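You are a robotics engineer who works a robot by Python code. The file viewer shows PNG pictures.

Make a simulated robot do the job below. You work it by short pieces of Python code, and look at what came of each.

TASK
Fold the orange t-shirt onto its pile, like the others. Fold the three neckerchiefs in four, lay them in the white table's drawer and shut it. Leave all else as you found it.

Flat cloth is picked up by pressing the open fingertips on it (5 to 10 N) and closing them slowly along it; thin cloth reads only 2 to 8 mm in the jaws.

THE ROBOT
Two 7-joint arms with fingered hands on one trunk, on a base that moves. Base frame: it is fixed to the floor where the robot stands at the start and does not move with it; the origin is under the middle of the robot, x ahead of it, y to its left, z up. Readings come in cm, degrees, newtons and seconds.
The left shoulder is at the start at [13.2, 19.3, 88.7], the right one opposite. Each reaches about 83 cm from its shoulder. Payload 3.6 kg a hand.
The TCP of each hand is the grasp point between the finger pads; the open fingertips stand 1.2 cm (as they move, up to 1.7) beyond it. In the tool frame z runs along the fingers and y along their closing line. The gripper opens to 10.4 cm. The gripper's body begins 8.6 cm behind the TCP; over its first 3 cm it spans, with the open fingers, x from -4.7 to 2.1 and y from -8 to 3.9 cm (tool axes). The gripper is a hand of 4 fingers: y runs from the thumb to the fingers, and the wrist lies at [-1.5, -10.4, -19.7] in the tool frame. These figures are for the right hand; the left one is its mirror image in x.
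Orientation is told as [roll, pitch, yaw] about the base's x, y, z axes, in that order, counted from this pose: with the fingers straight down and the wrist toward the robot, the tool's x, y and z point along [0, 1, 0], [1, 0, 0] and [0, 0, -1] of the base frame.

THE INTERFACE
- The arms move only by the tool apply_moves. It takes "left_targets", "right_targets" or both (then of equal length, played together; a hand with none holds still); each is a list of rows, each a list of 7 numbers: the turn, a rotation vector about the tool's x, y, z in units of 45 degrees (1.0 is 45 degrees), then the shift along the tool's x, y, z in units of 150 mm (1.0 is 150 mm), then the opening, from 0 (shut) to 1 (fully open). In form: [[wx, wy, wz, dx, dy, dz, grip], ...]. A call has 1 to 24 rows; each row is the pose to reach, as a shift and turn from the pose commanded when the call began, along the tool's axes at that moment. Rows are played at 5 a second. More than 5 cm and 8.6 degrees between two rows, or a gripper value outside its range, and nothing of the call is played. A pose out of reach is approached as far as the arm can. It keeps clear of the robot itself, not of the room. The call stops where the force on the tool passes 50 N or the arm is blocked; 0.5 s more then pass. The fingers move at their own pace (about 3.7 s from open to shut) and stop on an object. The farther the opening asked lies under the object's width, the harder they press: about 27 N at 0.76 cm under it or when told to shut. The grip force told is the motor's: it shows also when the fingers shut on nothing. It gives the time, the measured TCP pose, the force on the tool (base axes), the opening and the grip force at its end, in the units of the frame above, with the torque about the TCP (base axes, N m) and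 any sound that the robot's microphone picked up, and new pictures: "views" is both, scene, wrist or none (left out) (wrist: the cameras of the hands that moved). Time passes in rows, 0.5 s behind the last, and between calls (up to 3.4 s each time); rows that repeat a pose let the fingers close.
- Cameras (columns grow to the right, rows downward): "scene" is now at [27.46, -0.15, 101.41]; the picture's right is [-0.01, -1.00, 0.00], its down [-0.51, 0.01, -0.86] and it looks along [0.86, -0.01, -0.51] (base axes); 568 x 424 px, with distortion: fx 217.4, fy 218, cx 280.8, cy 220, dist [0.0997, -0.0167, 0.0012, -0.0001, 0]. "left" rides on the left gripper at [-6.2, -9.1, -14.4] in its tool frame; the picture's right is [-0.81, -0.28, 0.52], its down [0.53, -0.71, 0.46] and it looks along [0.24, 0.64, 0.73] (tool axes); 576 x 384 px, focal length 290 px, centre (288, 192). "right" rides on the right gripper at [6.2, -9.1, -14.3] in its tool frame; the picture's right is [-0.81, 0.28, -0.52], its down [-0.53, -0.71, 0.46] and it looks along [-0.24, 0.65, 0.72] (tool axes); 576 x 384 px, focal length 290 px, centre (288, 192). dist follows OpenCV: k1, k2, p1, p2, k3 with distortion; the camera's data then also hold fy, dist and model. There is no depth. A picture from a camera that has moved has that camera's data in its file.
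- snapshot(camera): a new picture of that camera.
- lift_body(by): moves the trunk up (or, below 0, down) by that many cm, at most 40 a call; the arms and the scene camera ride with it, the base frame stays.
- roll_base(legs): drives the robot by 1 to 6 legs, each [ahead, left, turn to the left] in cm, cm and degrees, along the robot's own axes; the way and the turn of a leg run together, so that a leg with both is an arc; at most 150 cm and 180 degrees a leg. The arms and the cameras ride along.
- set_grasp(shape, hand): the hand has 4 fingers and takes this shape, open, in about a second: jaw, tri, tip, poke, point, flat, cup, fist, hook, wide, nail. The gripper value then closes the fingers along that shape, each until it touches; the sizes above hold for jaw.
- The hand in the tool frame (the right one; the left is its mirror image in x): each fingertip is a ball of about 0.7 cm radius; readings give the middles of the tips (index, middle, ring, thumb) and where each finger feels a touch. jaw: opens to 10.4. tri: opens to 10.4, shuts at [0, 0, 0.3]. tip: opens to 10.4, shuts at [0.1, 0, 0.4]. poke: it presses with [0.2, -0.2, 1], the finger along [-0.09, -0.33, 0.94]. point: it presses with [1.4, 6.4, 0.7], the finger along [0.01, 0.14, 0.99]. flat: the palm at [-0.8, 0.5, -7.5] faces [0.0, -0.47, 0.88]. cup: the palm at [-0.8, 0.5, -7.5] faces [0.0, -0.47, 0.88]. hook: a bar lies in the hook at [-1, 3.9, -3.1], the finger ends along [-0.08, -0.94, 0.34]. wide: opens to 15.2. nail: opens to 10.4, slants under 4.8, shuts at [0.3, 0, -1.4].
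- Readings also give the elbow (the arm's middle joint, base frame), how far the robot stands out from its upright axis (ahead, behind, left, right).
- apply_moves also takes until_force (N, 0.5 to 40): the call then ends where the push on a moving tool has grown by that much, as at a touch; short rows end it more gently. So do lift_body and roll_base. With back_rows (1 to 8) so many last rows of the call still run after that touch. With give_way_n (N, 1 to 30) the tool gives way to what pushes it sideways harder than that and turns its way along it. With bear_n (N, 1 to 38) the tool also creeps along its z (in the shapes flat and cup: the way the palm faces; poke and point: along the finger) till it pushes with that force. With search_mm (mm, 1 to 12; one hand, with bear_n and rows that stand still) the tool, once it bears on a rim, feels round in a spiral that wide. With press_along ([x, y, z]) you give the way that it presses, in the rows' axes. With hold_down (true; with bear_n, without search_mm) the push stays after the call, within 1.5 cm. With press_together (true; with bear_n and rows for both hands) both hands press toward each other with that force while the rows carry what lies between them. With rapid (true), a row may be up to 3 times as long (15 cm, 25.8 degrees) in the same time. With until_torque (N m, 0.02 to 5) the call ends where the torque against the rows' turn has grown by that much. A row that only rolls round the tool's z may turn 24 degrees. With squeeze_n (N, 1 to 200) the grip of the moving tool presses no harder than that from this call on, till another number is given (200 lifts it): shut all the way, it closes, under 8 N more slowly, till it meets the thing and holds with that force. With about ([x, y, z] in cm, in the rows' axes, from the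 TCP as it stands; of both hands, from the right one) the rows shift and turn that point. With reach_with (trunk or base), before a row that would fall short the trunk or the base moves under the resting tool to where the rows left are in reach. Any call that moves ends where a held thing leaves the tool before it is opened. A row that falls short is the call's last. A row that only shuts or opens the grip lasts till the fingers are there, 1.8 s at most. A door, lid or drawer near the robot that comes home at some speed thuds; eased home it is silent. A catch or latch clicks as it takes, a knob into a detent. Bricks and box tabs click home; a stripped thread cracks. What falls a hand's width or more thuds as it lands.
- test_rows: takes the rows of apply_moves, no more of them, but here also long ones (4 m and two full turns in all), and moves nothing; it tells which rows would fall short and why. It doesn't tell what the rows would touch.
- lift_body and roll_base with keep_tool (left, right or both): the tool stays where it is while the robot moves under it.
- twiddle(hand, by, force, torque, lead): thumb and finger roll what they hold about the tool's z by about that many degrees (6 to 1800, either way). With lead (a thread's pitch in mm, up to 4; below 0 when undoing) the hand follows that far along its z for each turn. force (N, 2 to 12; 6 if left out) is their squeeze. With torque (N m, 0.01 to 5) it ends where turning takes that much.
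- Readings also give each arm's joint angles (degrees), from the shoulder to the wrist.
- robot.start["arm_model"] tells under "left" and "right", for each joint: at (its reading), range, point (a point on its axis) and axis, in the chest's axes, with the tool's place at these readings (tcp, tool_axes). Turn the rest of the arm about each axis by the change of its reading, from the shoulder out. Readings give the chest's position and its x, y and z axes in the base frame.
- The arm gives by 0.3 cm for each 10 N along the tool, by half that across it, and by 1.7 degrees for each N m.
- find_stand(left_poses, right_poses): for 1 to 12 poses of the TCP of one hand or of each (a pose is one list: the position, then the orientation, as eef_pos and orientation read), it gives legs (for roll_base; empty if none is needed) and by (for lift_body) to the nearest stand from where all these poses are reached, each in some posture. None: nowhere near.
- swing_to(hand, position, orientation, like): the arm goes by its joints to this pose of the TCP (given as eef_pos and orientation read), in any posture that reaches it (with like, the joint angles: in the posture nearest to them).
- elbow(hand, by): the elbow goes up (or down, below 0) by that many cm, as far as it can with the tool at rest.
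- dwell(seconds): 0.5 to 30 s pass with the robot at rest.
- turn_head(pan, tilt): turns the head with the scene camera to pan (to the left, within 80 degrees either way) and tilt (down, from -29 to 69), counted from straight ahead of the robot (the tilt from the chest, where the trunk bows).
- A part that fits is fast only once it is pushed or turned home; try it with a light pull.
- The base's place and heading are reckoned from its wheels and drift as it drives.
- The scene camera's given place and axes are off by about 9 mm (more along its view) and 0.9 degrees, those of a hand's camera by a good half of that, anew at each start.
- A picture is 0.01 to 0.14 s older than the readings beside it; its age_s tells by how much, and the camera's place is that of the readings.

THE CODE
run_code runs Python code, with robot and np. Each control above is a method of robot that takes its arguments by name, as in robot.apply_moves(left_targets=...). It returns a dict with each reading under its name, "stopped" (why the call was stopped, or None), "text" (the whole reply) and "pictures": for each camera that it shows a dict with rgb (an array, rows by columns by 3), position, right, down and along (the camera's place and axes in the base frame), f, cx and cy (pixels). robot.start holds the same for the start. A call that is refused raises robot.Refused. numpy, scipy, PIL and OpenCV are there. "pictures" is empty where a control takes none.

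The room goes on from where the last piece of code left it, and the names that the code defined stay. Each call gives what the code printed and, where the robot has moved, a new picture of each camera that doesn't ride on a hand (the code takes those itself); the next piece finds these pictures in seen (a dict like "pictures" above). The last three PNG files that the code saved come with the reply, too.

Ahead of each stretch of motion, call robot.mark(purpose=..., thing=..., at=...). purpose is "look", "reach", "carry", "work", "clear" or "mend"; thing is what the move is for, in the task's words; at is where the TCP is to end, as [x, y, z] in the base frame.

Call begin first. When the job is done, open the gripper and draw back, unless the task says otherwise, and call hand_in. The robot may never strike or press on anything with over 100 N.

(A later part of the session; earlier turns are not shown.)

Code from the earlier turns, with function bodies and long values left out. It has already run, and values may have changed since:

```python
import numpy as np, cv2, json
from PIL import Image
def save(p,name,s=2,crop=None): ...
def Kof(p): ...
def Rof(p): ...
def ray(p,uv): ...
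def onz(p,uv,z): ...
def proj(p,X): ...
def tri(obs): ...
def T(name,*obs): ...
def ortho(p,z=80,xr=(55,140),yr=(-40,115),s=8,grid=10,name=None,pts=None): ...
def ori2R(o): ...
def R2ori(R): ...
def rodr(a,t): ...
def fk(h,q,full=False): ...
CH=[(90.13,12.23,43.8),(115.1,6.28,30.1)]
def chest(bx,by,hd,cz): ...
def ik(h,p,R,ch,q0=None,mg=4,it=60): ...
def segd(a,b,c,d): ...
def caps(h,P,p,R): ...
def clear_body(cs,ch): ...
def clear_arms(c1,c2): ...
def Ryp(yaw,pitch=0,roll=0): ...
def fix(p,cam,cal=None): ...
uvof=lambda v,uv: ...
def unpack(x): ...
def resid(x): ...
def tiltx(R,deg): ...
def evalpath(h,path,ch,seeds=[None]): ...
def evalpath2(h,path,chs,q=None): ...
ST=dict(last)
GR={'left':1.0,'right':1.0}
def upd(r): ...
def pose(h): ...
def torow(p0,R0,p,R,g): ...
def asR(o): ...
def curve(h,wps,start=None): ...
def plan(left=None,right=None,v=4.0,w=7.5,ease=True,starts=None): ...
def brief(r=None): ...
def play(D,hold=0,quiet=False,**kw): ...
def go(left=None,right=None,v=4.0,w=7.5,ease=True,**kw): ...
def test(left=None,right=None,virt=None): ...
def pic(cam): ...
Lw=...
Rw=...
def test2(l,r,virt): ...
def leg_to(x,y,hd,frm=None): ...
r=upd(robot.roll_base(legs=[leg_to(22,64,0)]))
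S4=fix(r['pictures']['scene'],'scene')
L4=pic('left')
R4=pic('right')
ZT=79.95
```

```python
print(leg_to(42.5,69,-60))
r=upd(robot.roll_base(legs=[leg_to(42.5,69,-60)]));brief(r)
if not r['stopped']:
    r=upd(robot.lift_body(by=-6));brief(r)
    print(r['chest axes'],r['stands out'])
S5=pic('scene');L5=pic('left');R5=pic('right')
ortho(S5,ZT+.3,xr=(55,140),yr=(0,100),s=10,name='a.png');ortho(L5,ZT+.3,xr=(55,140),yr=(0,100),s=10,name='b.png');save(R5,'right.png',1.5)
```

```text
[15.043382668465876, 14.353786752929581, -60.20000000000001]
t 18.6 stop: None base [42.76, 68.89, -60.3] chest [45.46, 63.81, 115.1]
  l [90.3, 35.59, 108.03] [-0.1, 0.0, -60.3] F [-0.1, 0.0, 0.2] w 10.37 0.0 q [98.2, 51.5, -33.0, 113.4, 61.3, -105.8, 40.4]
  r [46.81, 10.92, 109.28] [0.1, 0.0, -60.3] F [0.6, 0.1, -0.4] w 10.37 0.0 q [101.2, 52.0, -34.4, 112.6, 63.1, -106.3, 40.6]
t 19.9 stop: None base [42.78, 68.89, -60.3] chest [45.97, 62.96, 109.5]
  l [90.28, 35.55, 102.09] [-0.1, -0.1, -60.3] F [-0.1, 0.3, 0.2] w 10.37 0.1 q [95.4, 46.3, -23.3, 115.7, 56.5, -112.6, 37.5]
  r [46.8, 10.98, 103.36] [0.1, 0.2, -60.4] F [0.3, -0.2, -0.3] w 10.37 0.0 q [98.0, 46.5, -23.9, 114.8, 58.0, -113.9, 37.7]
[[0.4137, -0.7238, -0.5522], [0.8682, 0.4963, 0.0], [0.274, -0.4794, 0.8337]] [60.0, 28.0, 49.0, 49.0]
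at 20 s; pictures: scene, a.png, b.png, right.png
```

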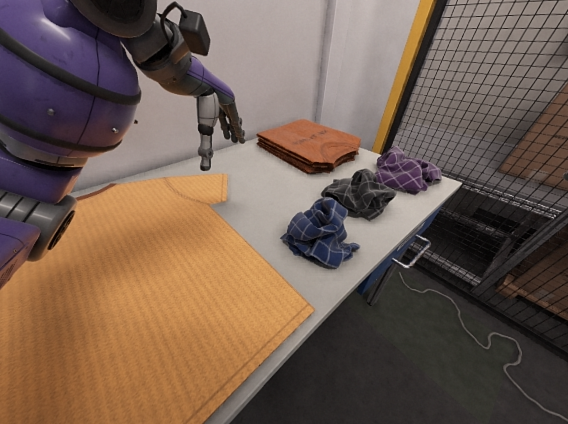

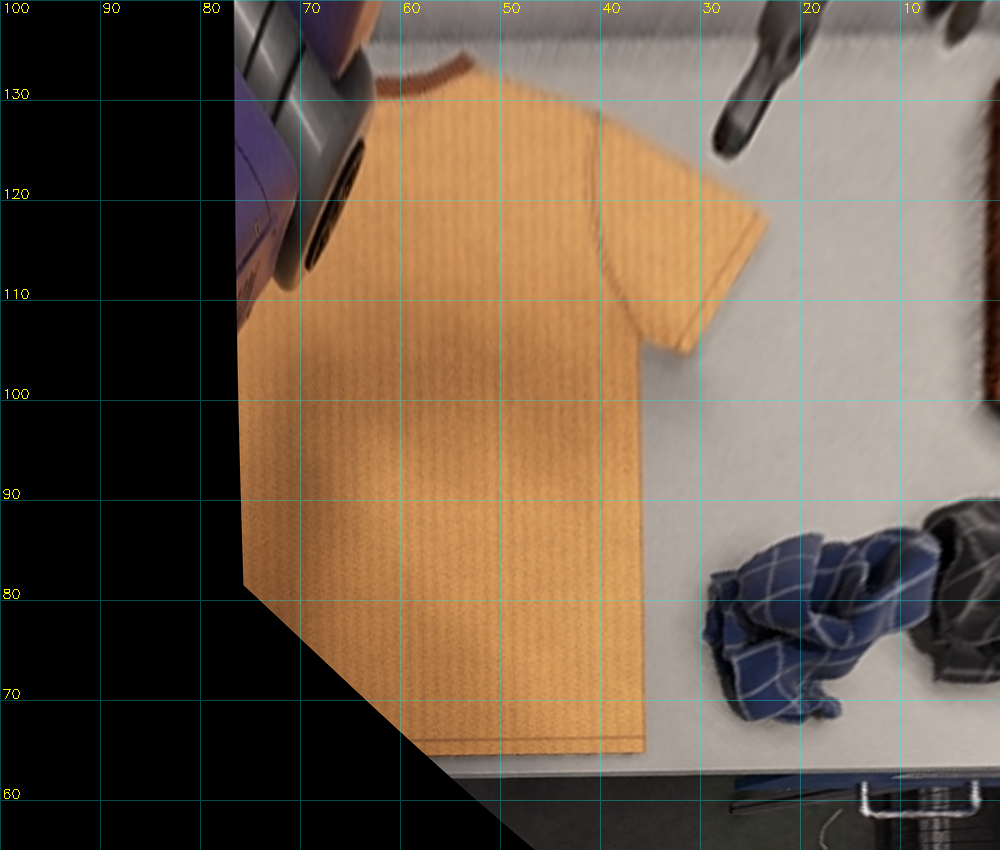

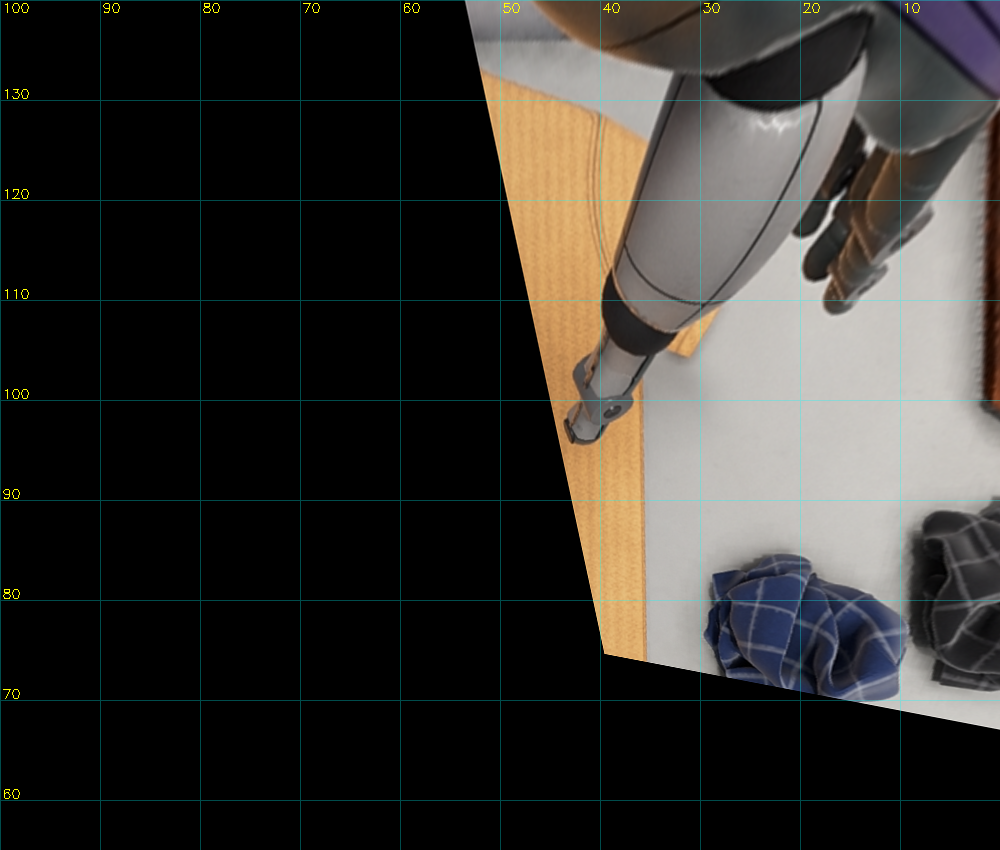

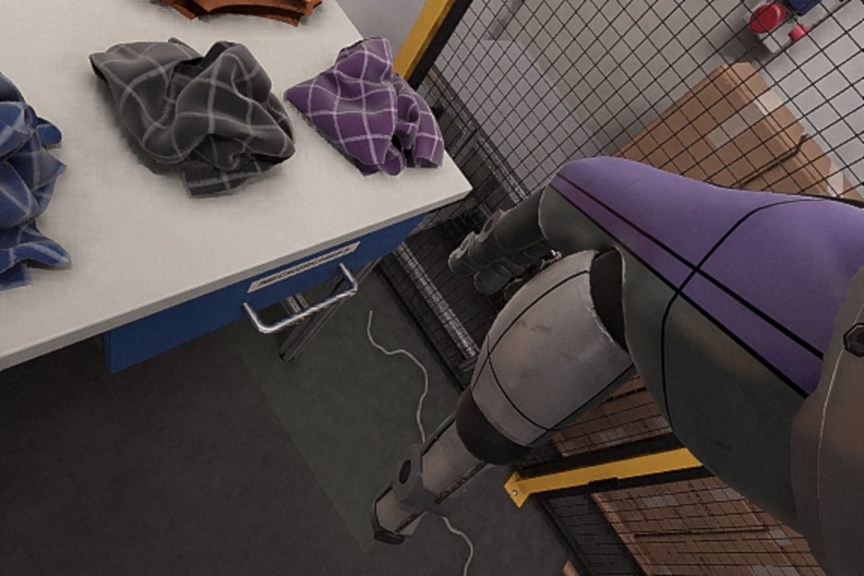

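```python
c=np.array(ST['chest position']);b=ST['robot x, y, heading'];CH.append((109.5,float(np.hypot(c[0]-b[0],c[1]-b[1])),33.5));print(CH)
Lw=[([107,30,95],Ryp(-60),0.6),([115.8,27.6,85],Ryp(-60),0.35)]
Rw=[([58,29,98],Ryp(10),0.6),([66.2,38.8,85],Ryp(82),0.35)]
test(Lw+[([115.8,27.6,81],Ryp(-60)),([115,47,96],tiltx(Ryp(-80),-15)),([115,65.2,83.5],tiltx(Ryp(-100),-35))],Rw+[([66.2,38.8,81],Ryp(82)),([66.2,47,87],tiltx(Ryp(86),-18)),([66.2,53.5,83.5],tiltx(Ryp(90),-35))])
robot.mark(purpose='reach',thing='orange t-shirt: right sleeve tip and hem corner',at=[115.8,27.6,81.3])
r=go(Lw,Rw)
print(r['left_fingertips'],r['right_fingertips'])
def tips(h):
    p,R=pose(h);return np.array(ST[h+'_fingertips'])@R.T+p
def show(cam,name,s=1.5,pts=None,crop=None,p=None):
    p=p or pic(cam);im=p['rgb']
    if crop is None: crop=(0,0,im.shape[1],im.shape[0])
    im=np.array(Image.fromarray(im[crop[1]:crop[3],crop[0]:crop[2]]).resize((int((crop[2]-crop[0])*s),int((crop[3]-crop[1])*s)),Image.LANCZOS))
    if pts is not None:
        for uv in np.atleast_2d(proj(p,pts)): cv2.circle(im,(int((uv[0]-crop[0]+.5)*s),int((uv[1]-crop[1]+.5)*s)),4,(0,255,0),1)
    if name: Image.fromarray(im).save(name)
    return p
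def drop(P,z): P=np.array(P,float).copy();P[:,2]=z;return P
L6=show('left','left.png',2,np.r_[tips('left'),drop(tips('left'),80.3)]);R6=show('right','right.png',2,np.r_[tips('right'),drop(tips('right'),80.3)])
```

```text
[(90.13, 12.23, 43.8), (115.1, 6.28, 30.1), (109.5, 6.733572603009489, 33.5)]
every row is in reach
left fingertips at the last pose, as now bent (base frame): [[113.4, 60.5, 86.4], [115.1, 60.1, 86.6], [116.6, 60.0, 87.1], [116.0, 69.9, 80.0]]
right fingertips at the last pose, as now bent (base frame): [[65.6, 58.0, 79.7], [67.3, 58.0, 79.6], [69.0, 58.2, 79.9], [66.2, 48.5, 86.5]]
t 24.3 stop: None base [42.78, 68.89, -60.3] chest [45.97, 62.94, 109.49]
  l [115.78, 27.63, 84.9] [-0.1, 0.0, -60.3] F [-0.3, 0.3, 0.2] w 3.77 0.1 q [104.0, 35.2, -32.1, 34.4, 51.5, -63.7, -15.0]
  r [66.13, 38.72, 84.84] [0.2, 0.1, 82.3] F [0.3, 0.3, -0.3] w 3.49 0.0 q [91.6, 12.7, -57.4, 98.9, 95.5, -100.8, -60.8]
   > left joints allow a turn about the tool's z of: [10.0, -60.0]
   > right joints allow a turn about the tool's z of: [120.0, -130.0]
[[-0.63, 2.57, 0.42], [1.06, 2.65, 0.37], [2.68, 2.6, 0.03], [0.1, -2.68, 0.32]] [[0.57, 2.59, 0.41], [-1.11, 2.5, 0.4], [-2.67, 2.63, 0.02], [-0.01, -2.57, 0.27]]
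at 24 s; pictures: scene, left.png, right.png
```

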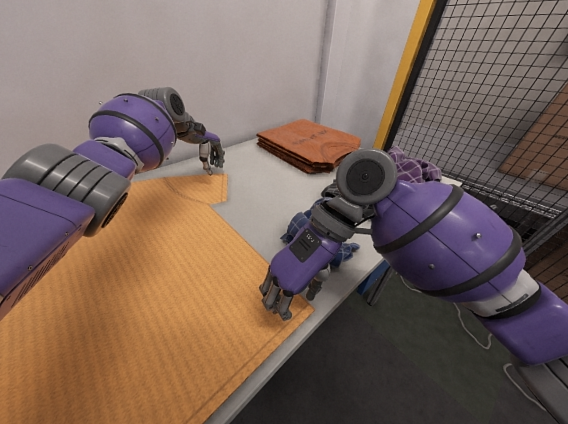

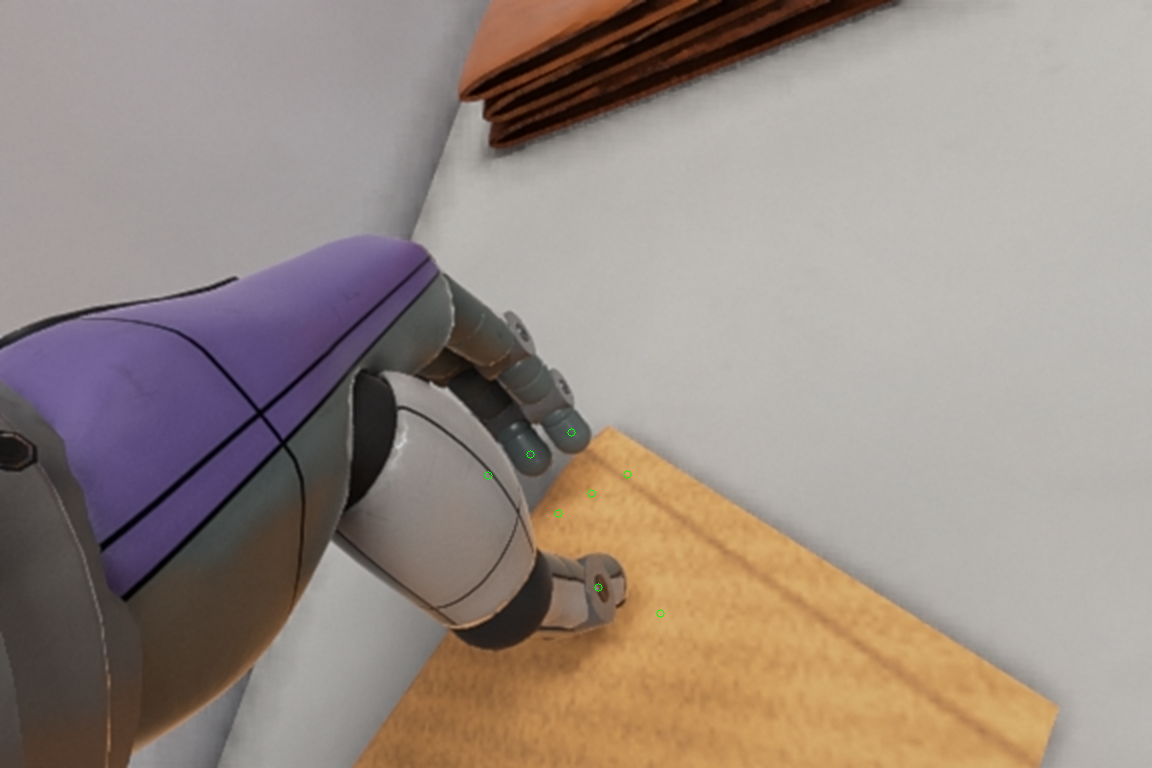

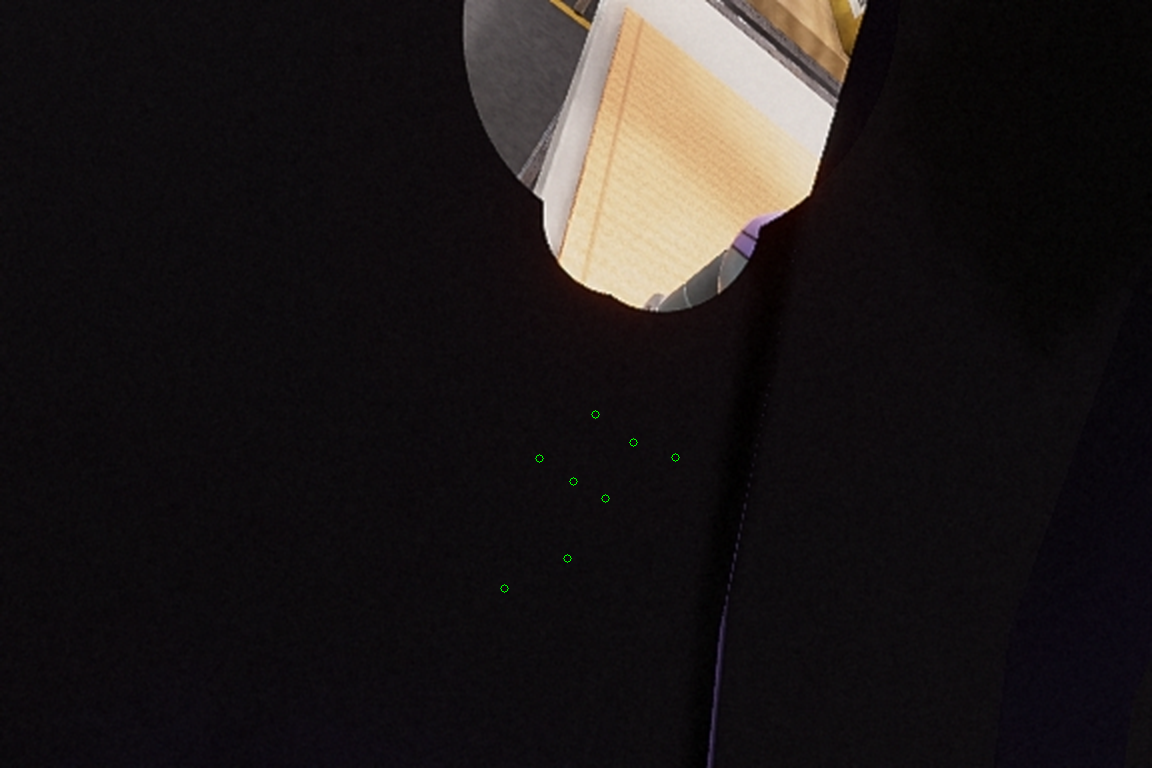

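```python
pL,RL=pose('left');pR,RR=pose('right')
gL=np.array([115.9,27.4,81.8]);gR=np.array([66.2,38.8,81.8])
go([(gL,Ryp(-60))],[(gR,Ryp(82))],v=1.6,quiet=True)
r=play({'left':[(gL,Ryp(-60),0.35)]*6,'right':[(gR,Ryp(82),0.35)]*6},bear_n=7)
print(r['text']);print(tips('left'),tips('right'))
L7=show('left','left.png',2,tips('left'));S7=show('scene','a.png',6,tips('right'),crop=(230,230,350,340))
```

```text
t 26.8 stop: None base [42.78, 68.89, -60.3] chest [45.91, 62.99, 109.5]
  l [115.96, 27.35, 81.35] [-0.1, -0.2, -59.8] F [-1.0, -0.6, 7.9] w 3.53 0.0 q [103.2, 32.6, -31.4, 27.6, 51.7, -58.1, -18.4]
  r [66.2, 38.9, 81.39] [-0.1, -0.5, 82.2] F [1.1, -0.2, 5.8] w 3.77 0.1 q [88.2, 13.3, -59.2, 97.6, 92.4, -98.5, -64.6]
   > left_mean force: [-0.41, -0.06, 5.62]
   > right_mean force: [0.94, -0.2, 5.33]
   > left joints allow a turn about the tool's z of: [0.0, -60.0]
   > right joints allow a turn about the tool's z of: [130.0, -130.0]
t: 26.8
left_eef_pos: [115.96, 27.35, 81.35]
left_orientation: [-0.1, -0.2, -59.8]
left_force: [-1.0, -0.6, 7.9]
left_mean force: [-0.41, -0.06, 5.62]
left_ft_torque: [0.12, 0.04, 0.01]
left_width: 3.53
left_finger_force: 0.0
left_shape: jaw
left_fingertips: [[-0.63, 2.57, 0.42], [1.05, 2.51, 0.38], [2.68, 2.6, 0.03], [0.1, -2.68, 0.32]]
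left_joint angles: [103.2, 32.6, -31.4, 27.6, 51.7, -58.1, -18.4]
left_elbow: [90.1, 56.0, 101.3]
right_eef_pos: [66.2, 38.9, 81.39]
right_orientation: [-0.1, -0.5, 82.2]
right_force: [1.1, -0.2, 5.8]
right_mean force: [0.94, -0.2, 5.33]
right_ft_torque: [0.1, -0.02, -0.03]
right_width: 3.77
right_finger_force: 0.1
right_shape: jaw
right_fingertips: [[0.57, 2.59, 0.41], [-1.11, 2.5, 0.4], [-2.67, 2.63, 0.02], [-0.03, -2.72, 0.21]]
right_joint angles: [88.2, 13.3, -59.2, 97.6, 92.4, -98.5, -64.6]
right_elbow: [38.9, 26.9, 91.7]
left joints allow a turn about the tool's z of: [0.0, -60.0]
right joints allow a turn about the tool's z of: [130.0, -130.0]
trunk travel left (down, up): [-31.4, 22.2]
robot x, y, heading: [42.78, 68.89, -60.3]
stands out: [78.0, 28.0, 50.0, 31.0]
chest position: [45.91, 62.99, 109.5]
chest axes: [[0.414, -0.7239, -0.5518], [0.8682, 0.4962, 0.0004], [0.2735, -0.4793, 0.834]]
head pan, tilt: [20.0, 42.0]
[[116.71  24.81  80.94]
 [118.13  25.71  80.98]
 [119.58  26.45  81.32]
 [114.7   29.72  81.02]] [[65.99 41.55 81.  ]
 [67.64 41.23 81.01]
 [69.2  41.14 81.4 ]
 [65.86 36.2  81.16]]
at 27 s; pictures: scene, left.png, a.png
```

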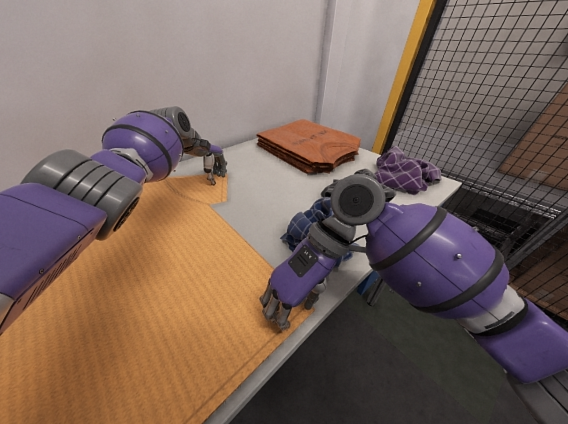

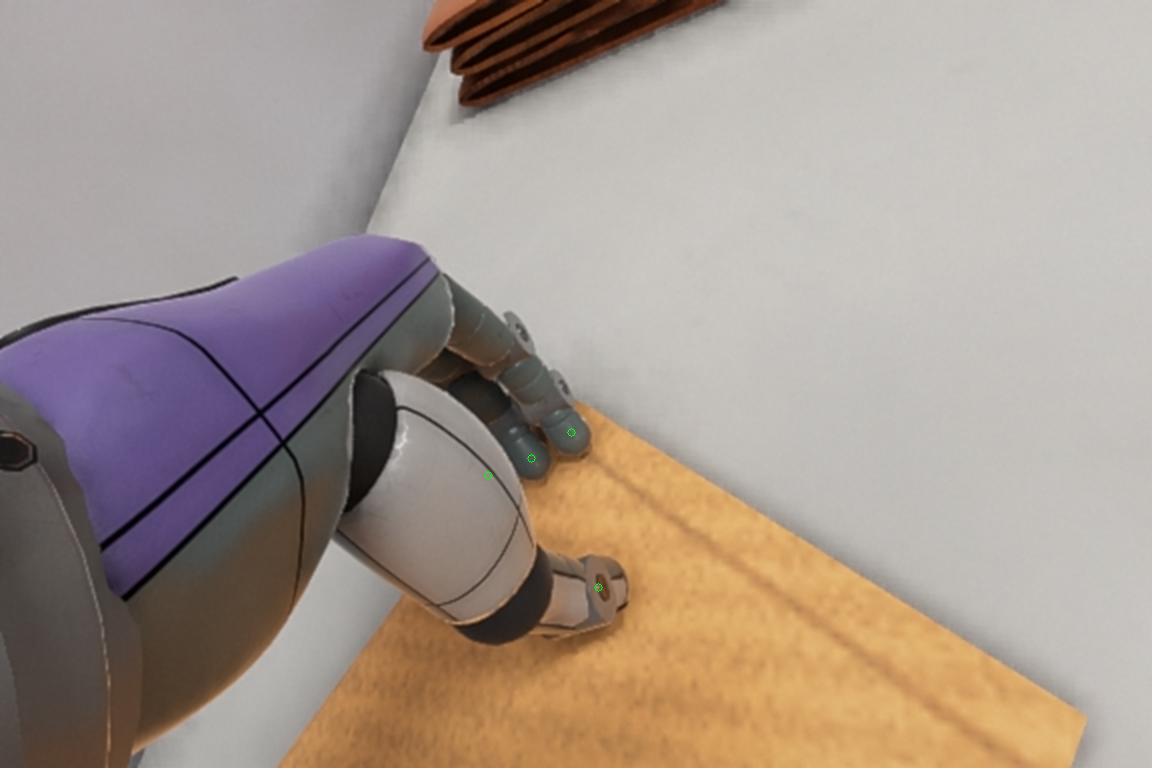

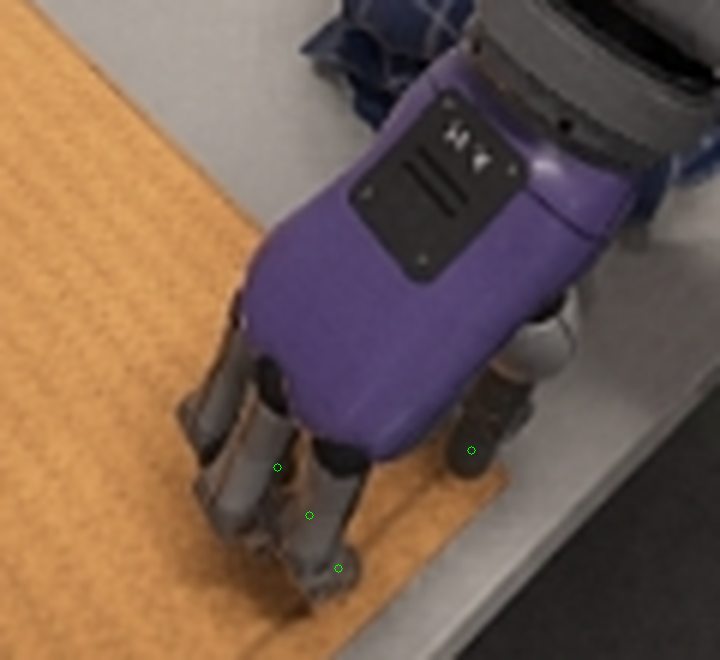

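```python
def closing(h,keep,n=8,hold=4,pitch=-1.5):
    # keep: +1 fingers stay, -1 thumb stays, 0 both move
    p,R=pose(h);g0=GR[h];w=g0*10.4;R2=R@rodr([1,0,0],np.radians(pitch))
    return [(p+R[:,1]*keep*w/2*min(1,(i+1)/n),R2,g0*max(0,1-(i+1)/n)) for i in range(n+hold)]
print(R2ori(Ryp(0)@rodr([1,0,0],np.radians(-1.5))))
robot.mark(purpose='reach',thing='orange t-shirt: pinch sleeve tip and hem corner',at=[115,29,81.3])
r=play({'left':closing('left',-1,pitch=-1),'right':closing('right',1,pitch=-2)},bear_n=7)
print(r['left_fingertips'],r['right_fingertips'])
L7=show('left','left.png',3,crop=(190,140,440,360));S7=show('scene','a.png',6,crop=(230,230,350,340))
```

```text
[ 0.  -1.5  0. ]
t 29.7 stop: None base [42.78, 68.89, -60.3] chest [45.9, 63.01, 109.5]
  l [115.03, 28.89, 81.26] [0.1, -1.4, -59.9] F [-0.3, -0.5, 7.6] w 0.38 26.7 q [94.3, 38.6, -30.1, 44.8, 51.7, -61.0, -10.6]
  r [66.31, 40.7, 81.38] [0.1, -2.5, 82.3] F [-1.0, 0.6, 7.9] w 0.0 27.0 q [86.8, 12.5, -59.2, 98.7, 92.9, -97.6, -63.1]
   > left_mean force: [-0.91, -0.72, 7.95]
   > right_mean force: [-0.23, 0.04, 7.76]
   > left joints allow a turn about the tool's z of: [10.0, -70.0]
   > right joints allow a turn about the tool's z of: [130.0, -130.0]
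[[-0.06, 1.15, 0.49], [1.09, 0.35, 0.06], [2.83, 0.42, 0.02], [0.05, 0.47, -0.26]] [[0.67, 0.75, 0.35], [-1.2, 0.54, 0.23], [-2.64, 0.14, 0.0], [-0.09, -0.22, -0.05]]
at 30 s; pictures: scene, left.png, a.png
```

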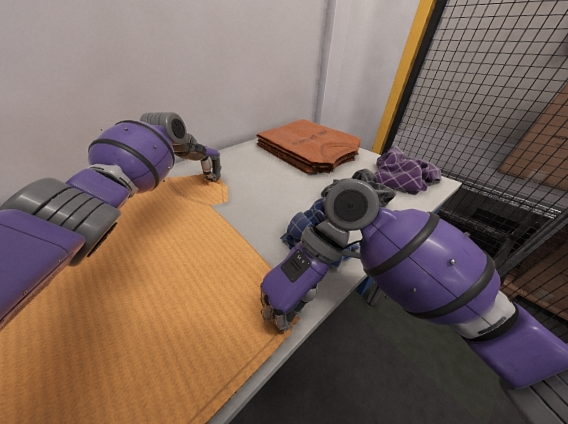

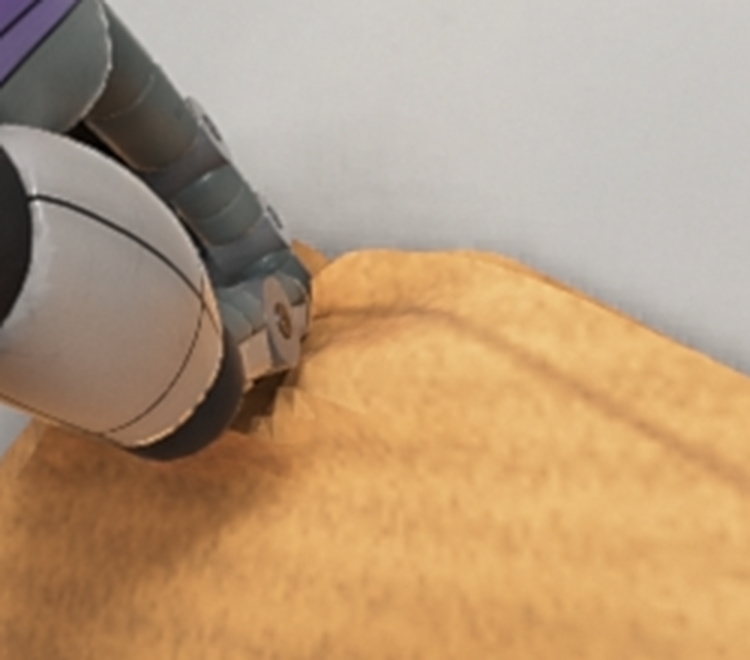

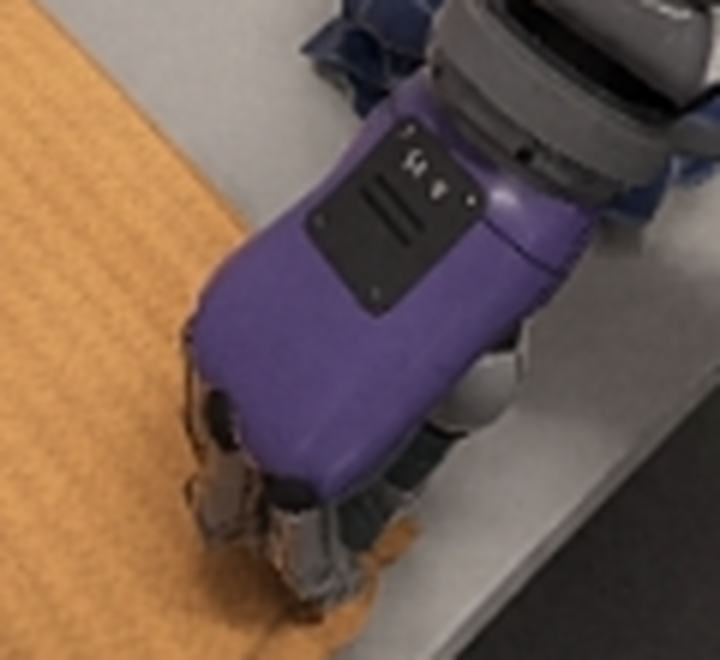

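```python
def arc(x,yc,r,th,sgn=1,z0=81.3):
    t=np.radians(th);return [x,yc-sgn*r*np.cos(t),z0+r*np.sin(t)]
robot.mark(purpose='work',thing='orange t-shirt: fold right side over',at=[115,65.2,83.5])
Lw=[(arc(115,47.4,18,20),Ryp(-62)),(arc(115,47.4,17.3,45),tiltx(Ryp(-68),-5)),(arc(115,47.4,17,70),tiltx(Ryp(-75),-12))]
Rw=[(arc(66.3,46.9,6.3,20),Ryp(83)),(arc(66.3,46.9,6.4,45),tiltx(Ryp(84),-5)),(arc(66.3,46.9,6.6,70),tiltx(Ryp(86),-12))]
r=go(Lw,Rw,v=2.5)
L7=show('left','left.png',1.5);S7=show('scene','a.png',2.5)
```

```text
!! ended early; err 15.818807104778376
t 30.7 stop: stopped in row 3 (left hand): the held thing left the tool; the commanded pose is now the measured one base [42.78, 68.89, -60.3] chest [45.97, 62.98, 109.61]
  l [115.06, 30.32, 86.17] [0.2, 0.3, -61.6] F [0.0, 0.0, 0.0] w 0.0 6.1 q [97.8, 41.4, -29.9, 48.6, 53.0, -69.2, -11.1]
  r [66.37, 40.86, 82.8] [0.1, -0.2, 82.8] F [0.2, 0.2, 0.2] w 0.0 26.5 q [90.8, 12.9, -62.1, 100.4, 94.7, -96.2, -60.7]
   > left joints allow a turn about the tool's z of: [20.0, -80.0]
   > right joints allow a turn about the tool's z of: [120.0, -130.0]
   > stopped in row 3 (left hand): the held thing left the tool; the commanded pose is now the measured one
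at 31 s; pictures: scene, left.png, a.png
```

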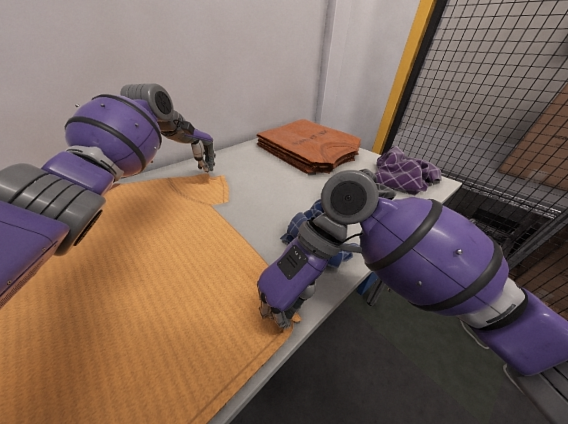

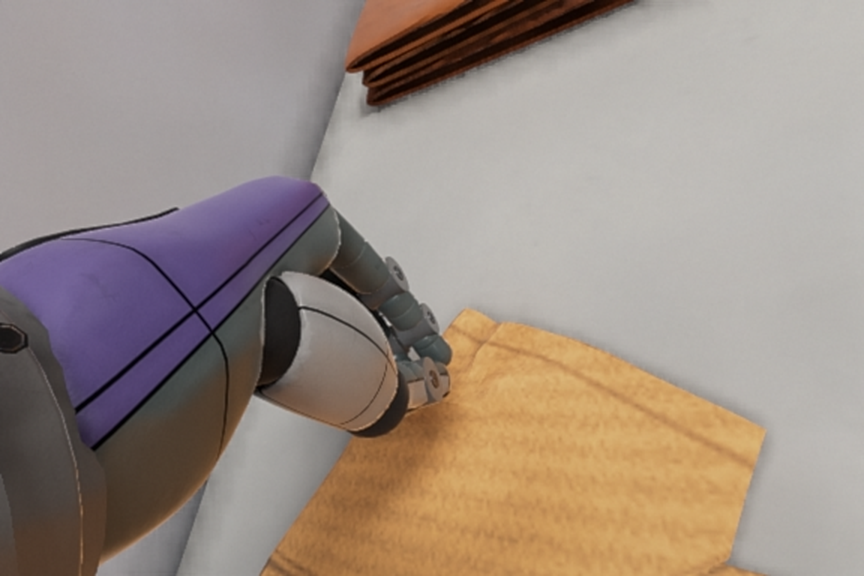

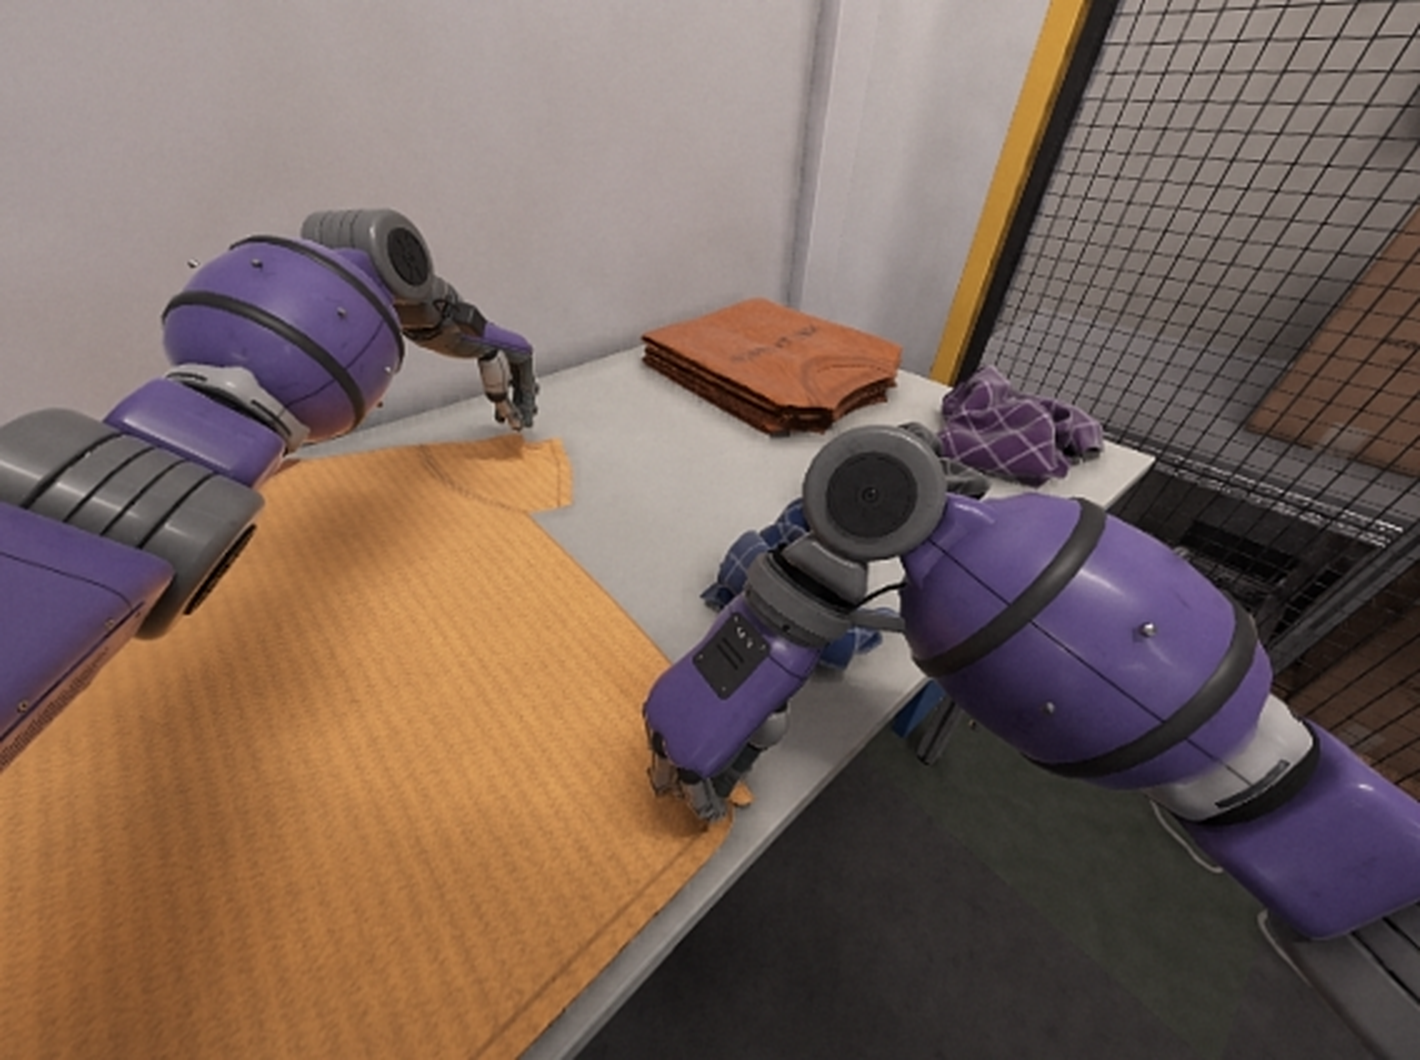

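```python
print(r['text'])
show('left','left.png',4,tips('left'),crop=(220,170,420,330),p=L7);show('scene','a.png',8,tips('right'),crop=(240,280,330,350),p=S7)
ortho(L7,80.3,xr=(100,132),yr=(15,50),s=24,grid=5,name='b.png');
```

```text
t: 30.7
left_eef_pos: [115.06, 30.32, 86.17]
left_orientation: [0.2, 0.3, -61.6]
left_force: [0.0, 0.0, 0.0]
left_ft_torque: [0.01, 0.01, 0.0]
left_width: 0.0
left_finger_force: 6.1
left_shape: jaw
left_fingertips: [[-0.58, 0.81, 0.52], [1.09, 0.4, 0.3], [2.79, 0.12, 0.1], [0.02, -0.5, 0.27]]
left_joint angles: [97.8, 41.4, -29.9, 48.6, 53.0, -69.2, -11.1]
left_elbow: [91.9, 60.7, 100.2]
right_eef_pos: [66.37, 40.86, 82.8]
right_orientation: [0.1, -0.2, 82.8]
right_force: [0.2, 0.2, 0.2]
right_ft_torque: [-0.07, 0.02, 0.0]
right_width: 0.0
right_finger_force: 26.5
right_shape: jaw
right_fingertips: [[0.63, 0.6, 0.39], [-1.23, 0.46, 0.28], [-2.63, 0.03, 0.05], [-0.11, -0.2, 0.15]]
right_joint angles: [90.8, 12.9, -62.1, 100.4, 94.7, -96.2, -60.7]
right_elbow: [39.5, 26.5, 92.9]
left joints allow a turn about the tool's z of: [20.0, -80.0]
right joints allow a turn about the tool's z of: [120.0, -130.0]
trunk travel left (down, up): [-31.5, 22.1]
robot x, y, heading: [42.78, 68.89, -60.3]
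stands out: [74.0, 28.0, 51.0, 30.0]
chest position: [45.97, 62.98, 109.61]
chest axes: [[0.414, -0.7242, -0.5515], [0.8682, 0.4963, 0.0], [0.2737, -0.4787, 0.8342]]
head pan, tilt: [20.0, 42.0]
stopped in row 3 (left hand): the held thing left the tool; the commanded pose is now the measured one
at 31 s; pictures: left.png, a.png, b.png
```

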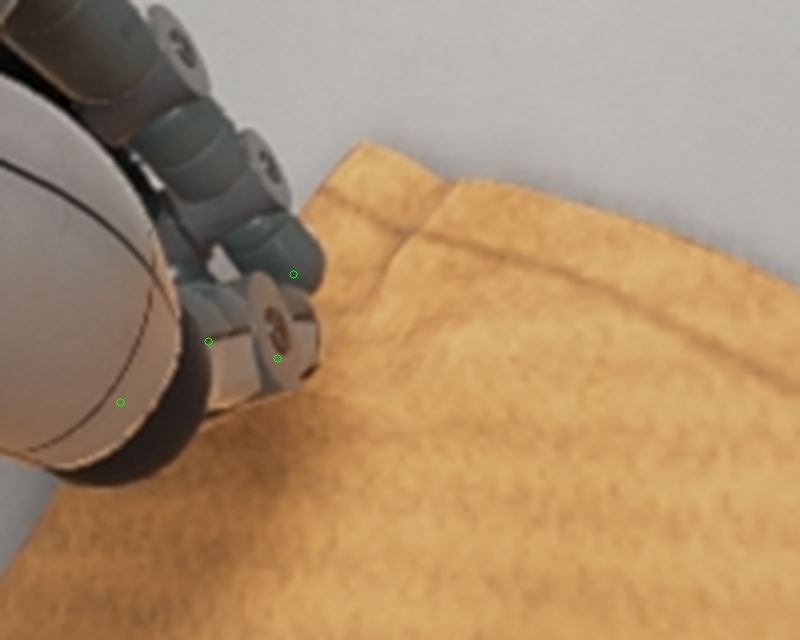

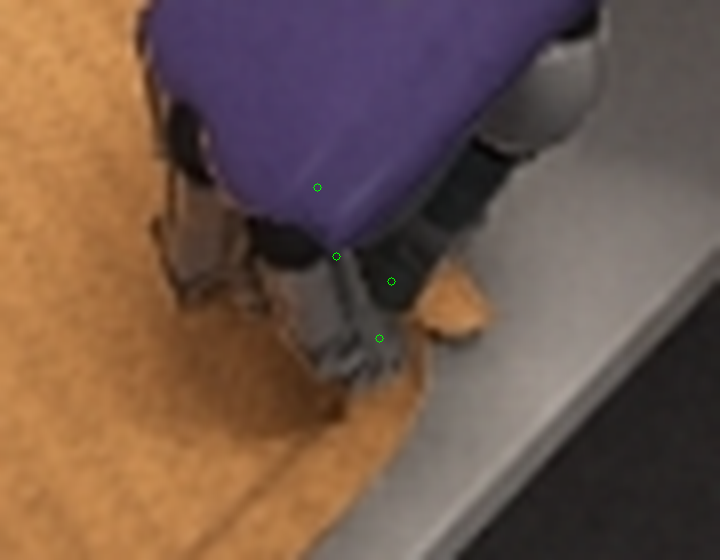

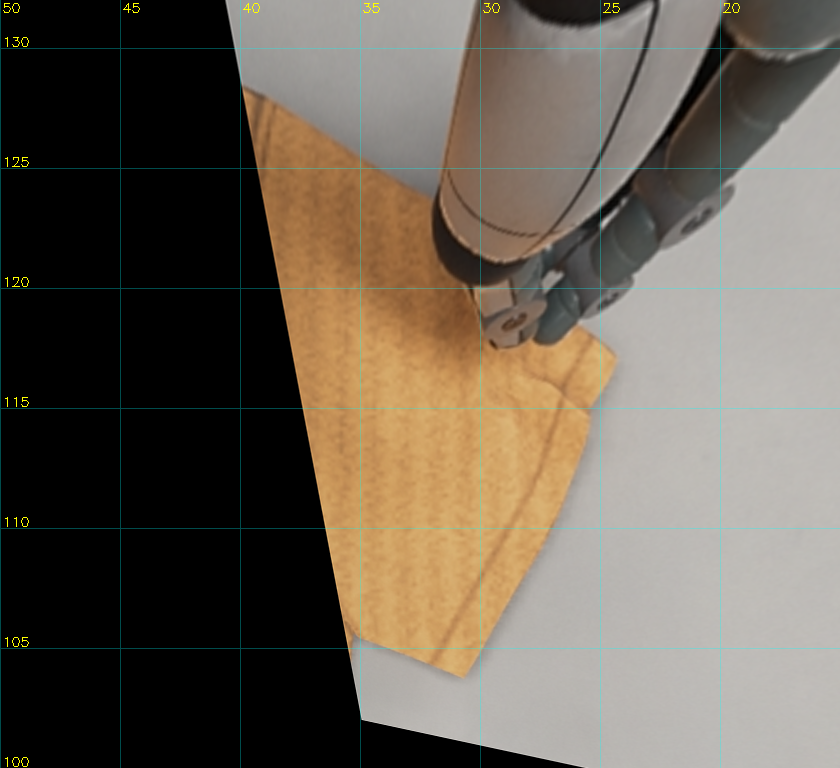

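```python
robot.mark(purpose='mend',thing='orange t-shirt: pinch the sleeve tip again',at=[115,29.7,81.3])
gL=np.array([115.0,29.7,81.8]);Rg=Ryp(-60,-1)
go([([115,29.9,84],Rg,0.52),(gL,Rg,0.52)],v=1.0,quiet=True)
r=play({'left':[(gL,Rg,0.52)]*5},bear_n=7);print(r['left_fingertips'])
r=play({'left':closing('left',-0.3,n=12,hold=4,pitch=0)},bear_n=7,squeeze_n=15)
print(r['left_fingertips'],r['right_fingertips'])
L7=show('left','left.png',3,crop=(190,140,440,360))
```

```text
t 33.5 stop: None base [42.78, 68.89, -60.3] chest [45.91, 62.99, 109.6]
  l [115.0, 29.69, 81.34] [0.3, -1.2, -60.1] F [-0.2, 0.0, 7.6] w 5.32 0.1 q [92.6, 39.9, -29.2, 47.7, 51.7, -62.0, -10.0]
  r [66.34, 40.87, 82.79] [0.1, -0.3, 82.8] F [0.0, 0.0, -0.1] w 0.0 27.0 q [90.8, 12.9, -62.0, 100.3, 94.7, -96.2, -60.8]
   > left_mean force: [-0.22, -0.04, 4.35]
   > right_mean force: [0.04, -0.16, -0.11]
   > left joints allow a turn about the tool's z of: [20.0, -80.0]
[[-0.61, 3.43, 0.37], [1.13, 3.36, 0.34], [2.81, 3.45, 0.01], [-0.03, -3.46, 0.32]]
t 37.8 stop: None base [42.78, 68.89, -60.3] chest [45.92, 62.98, 109.6]
  l [114.64, 30.25, 81.25] [0.3, -1.8, -60.1] F [0.0, -1.7, 7.3] w 1.08 15.0 q [89.9, 41.6, -28.4, 52.0, 52.0, -62.1, -8.2]
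  r [66.35, 40.86, 82.79] [0.1, -0.3, 82.8] F [0.1, 0.1, -0.1] w 0.0 26.6 q [90.8, 12.9, -62.0, 100.3, 94.7, -96.2, -60.7]
   > left_mean force: [0.51, -1.41, 7.55]
   > right_mean force: [0.01, -0.21, -0.08]
   > left joints allow a turn about the tool's z of: [20.0, -80.0]
[[-0.59, 1.29, 0.27], [1.17, 1.06, 0.17], [2.81, 0.91, 0.11], [-0.16, -0.45, 0.03]] [[0.63, 0.6, 0.39], [-1.23, 0.46, 0.28], [-2.63, 0.03, 0.05], [-0.11, -0.2, 0.15]]
at 38 s; pictures: scene, left.png
```

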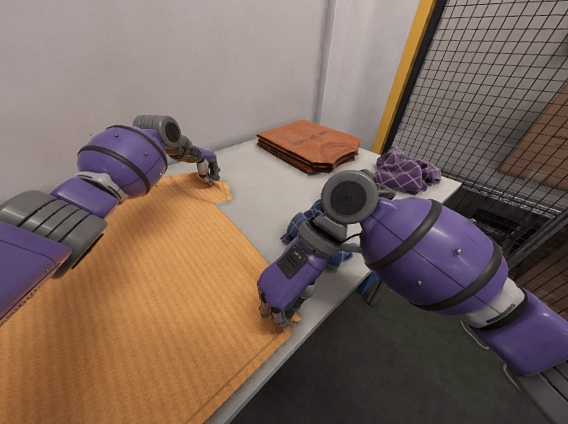

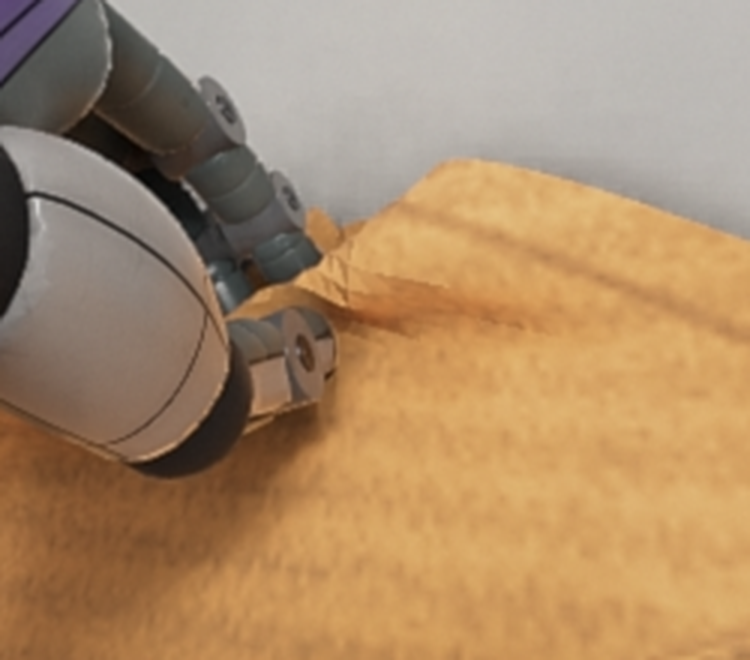

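```python
robot.mark(purpose='work',thing='orange t-shirt: fold right side over',at=[114.6,63,83.5])
Lw=[([114.6,30.6,83.5],Ryp(-60)),(arc(114.6,47.4,16.4,25),Ryp(-62)),(arc(114.6,47.4,15.8,48),tiltx(Ryp(-68),-5)),(arc(114.6,47.4,15.5,72),tiltx(Ryp(-75),-12))]
Rw=[([66.35,40.9,82.9],Ryp(83)),(arc(66.3,46.9,6.3,25),Ryp(83)),(arc(66.3,46.9,6.4,48),tiltx(Ryp(84),-5)),(arc(66.3,46.9,6.6,72),tiltx(Ryp(86),-12))]
r=go(Lw,Rw,v=2.0);print(r['left_fingertips'],r['right_fingertips'])
L7=show('left','left.png',1.5);S7=show('scene','a.png',2.5)
```

```text
t 40.8 stop: None base [42.78, 68.89, -60.4] chest [45.98, 62.95, 109.63]
  l [114.66, 42.61, 95.75] [-3.2, -10.9, -74.6] F [-0.6, -0.1, 0.2] w 0.57 14.9 q [79.8, 62.9, -9.2, 71.4, 79.5, -76.9, -24.2]
  r [66.38, 44.82, 87.58] [-0.9, 12.1, 85.8] F [0.7, -0.6, -0.3] w 0.0 27.5 q [104.8, 8.2, -71.0, 109.8, 95.5, -93.5, -46.5]
   > left joints allow a turn about the tool's z of: [40.0, -150.0]
   > right joints allow a turn about the tool's z of: [180.0, -110.0]
[[-0.57, 1.24, 0.39], [1.06, 0.86, 0.25], [2.84, 0.58, 0.09], [-0.13, -0.25, 0.02]] [[0.63, 0.6, 0.39], [-1.23, 0.46, 0.28], [-2.63, 0.03, 0.05], [-0.08, -0.16, 0.11]]
at 41 s; pictures: scene, left.png, a.png
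```

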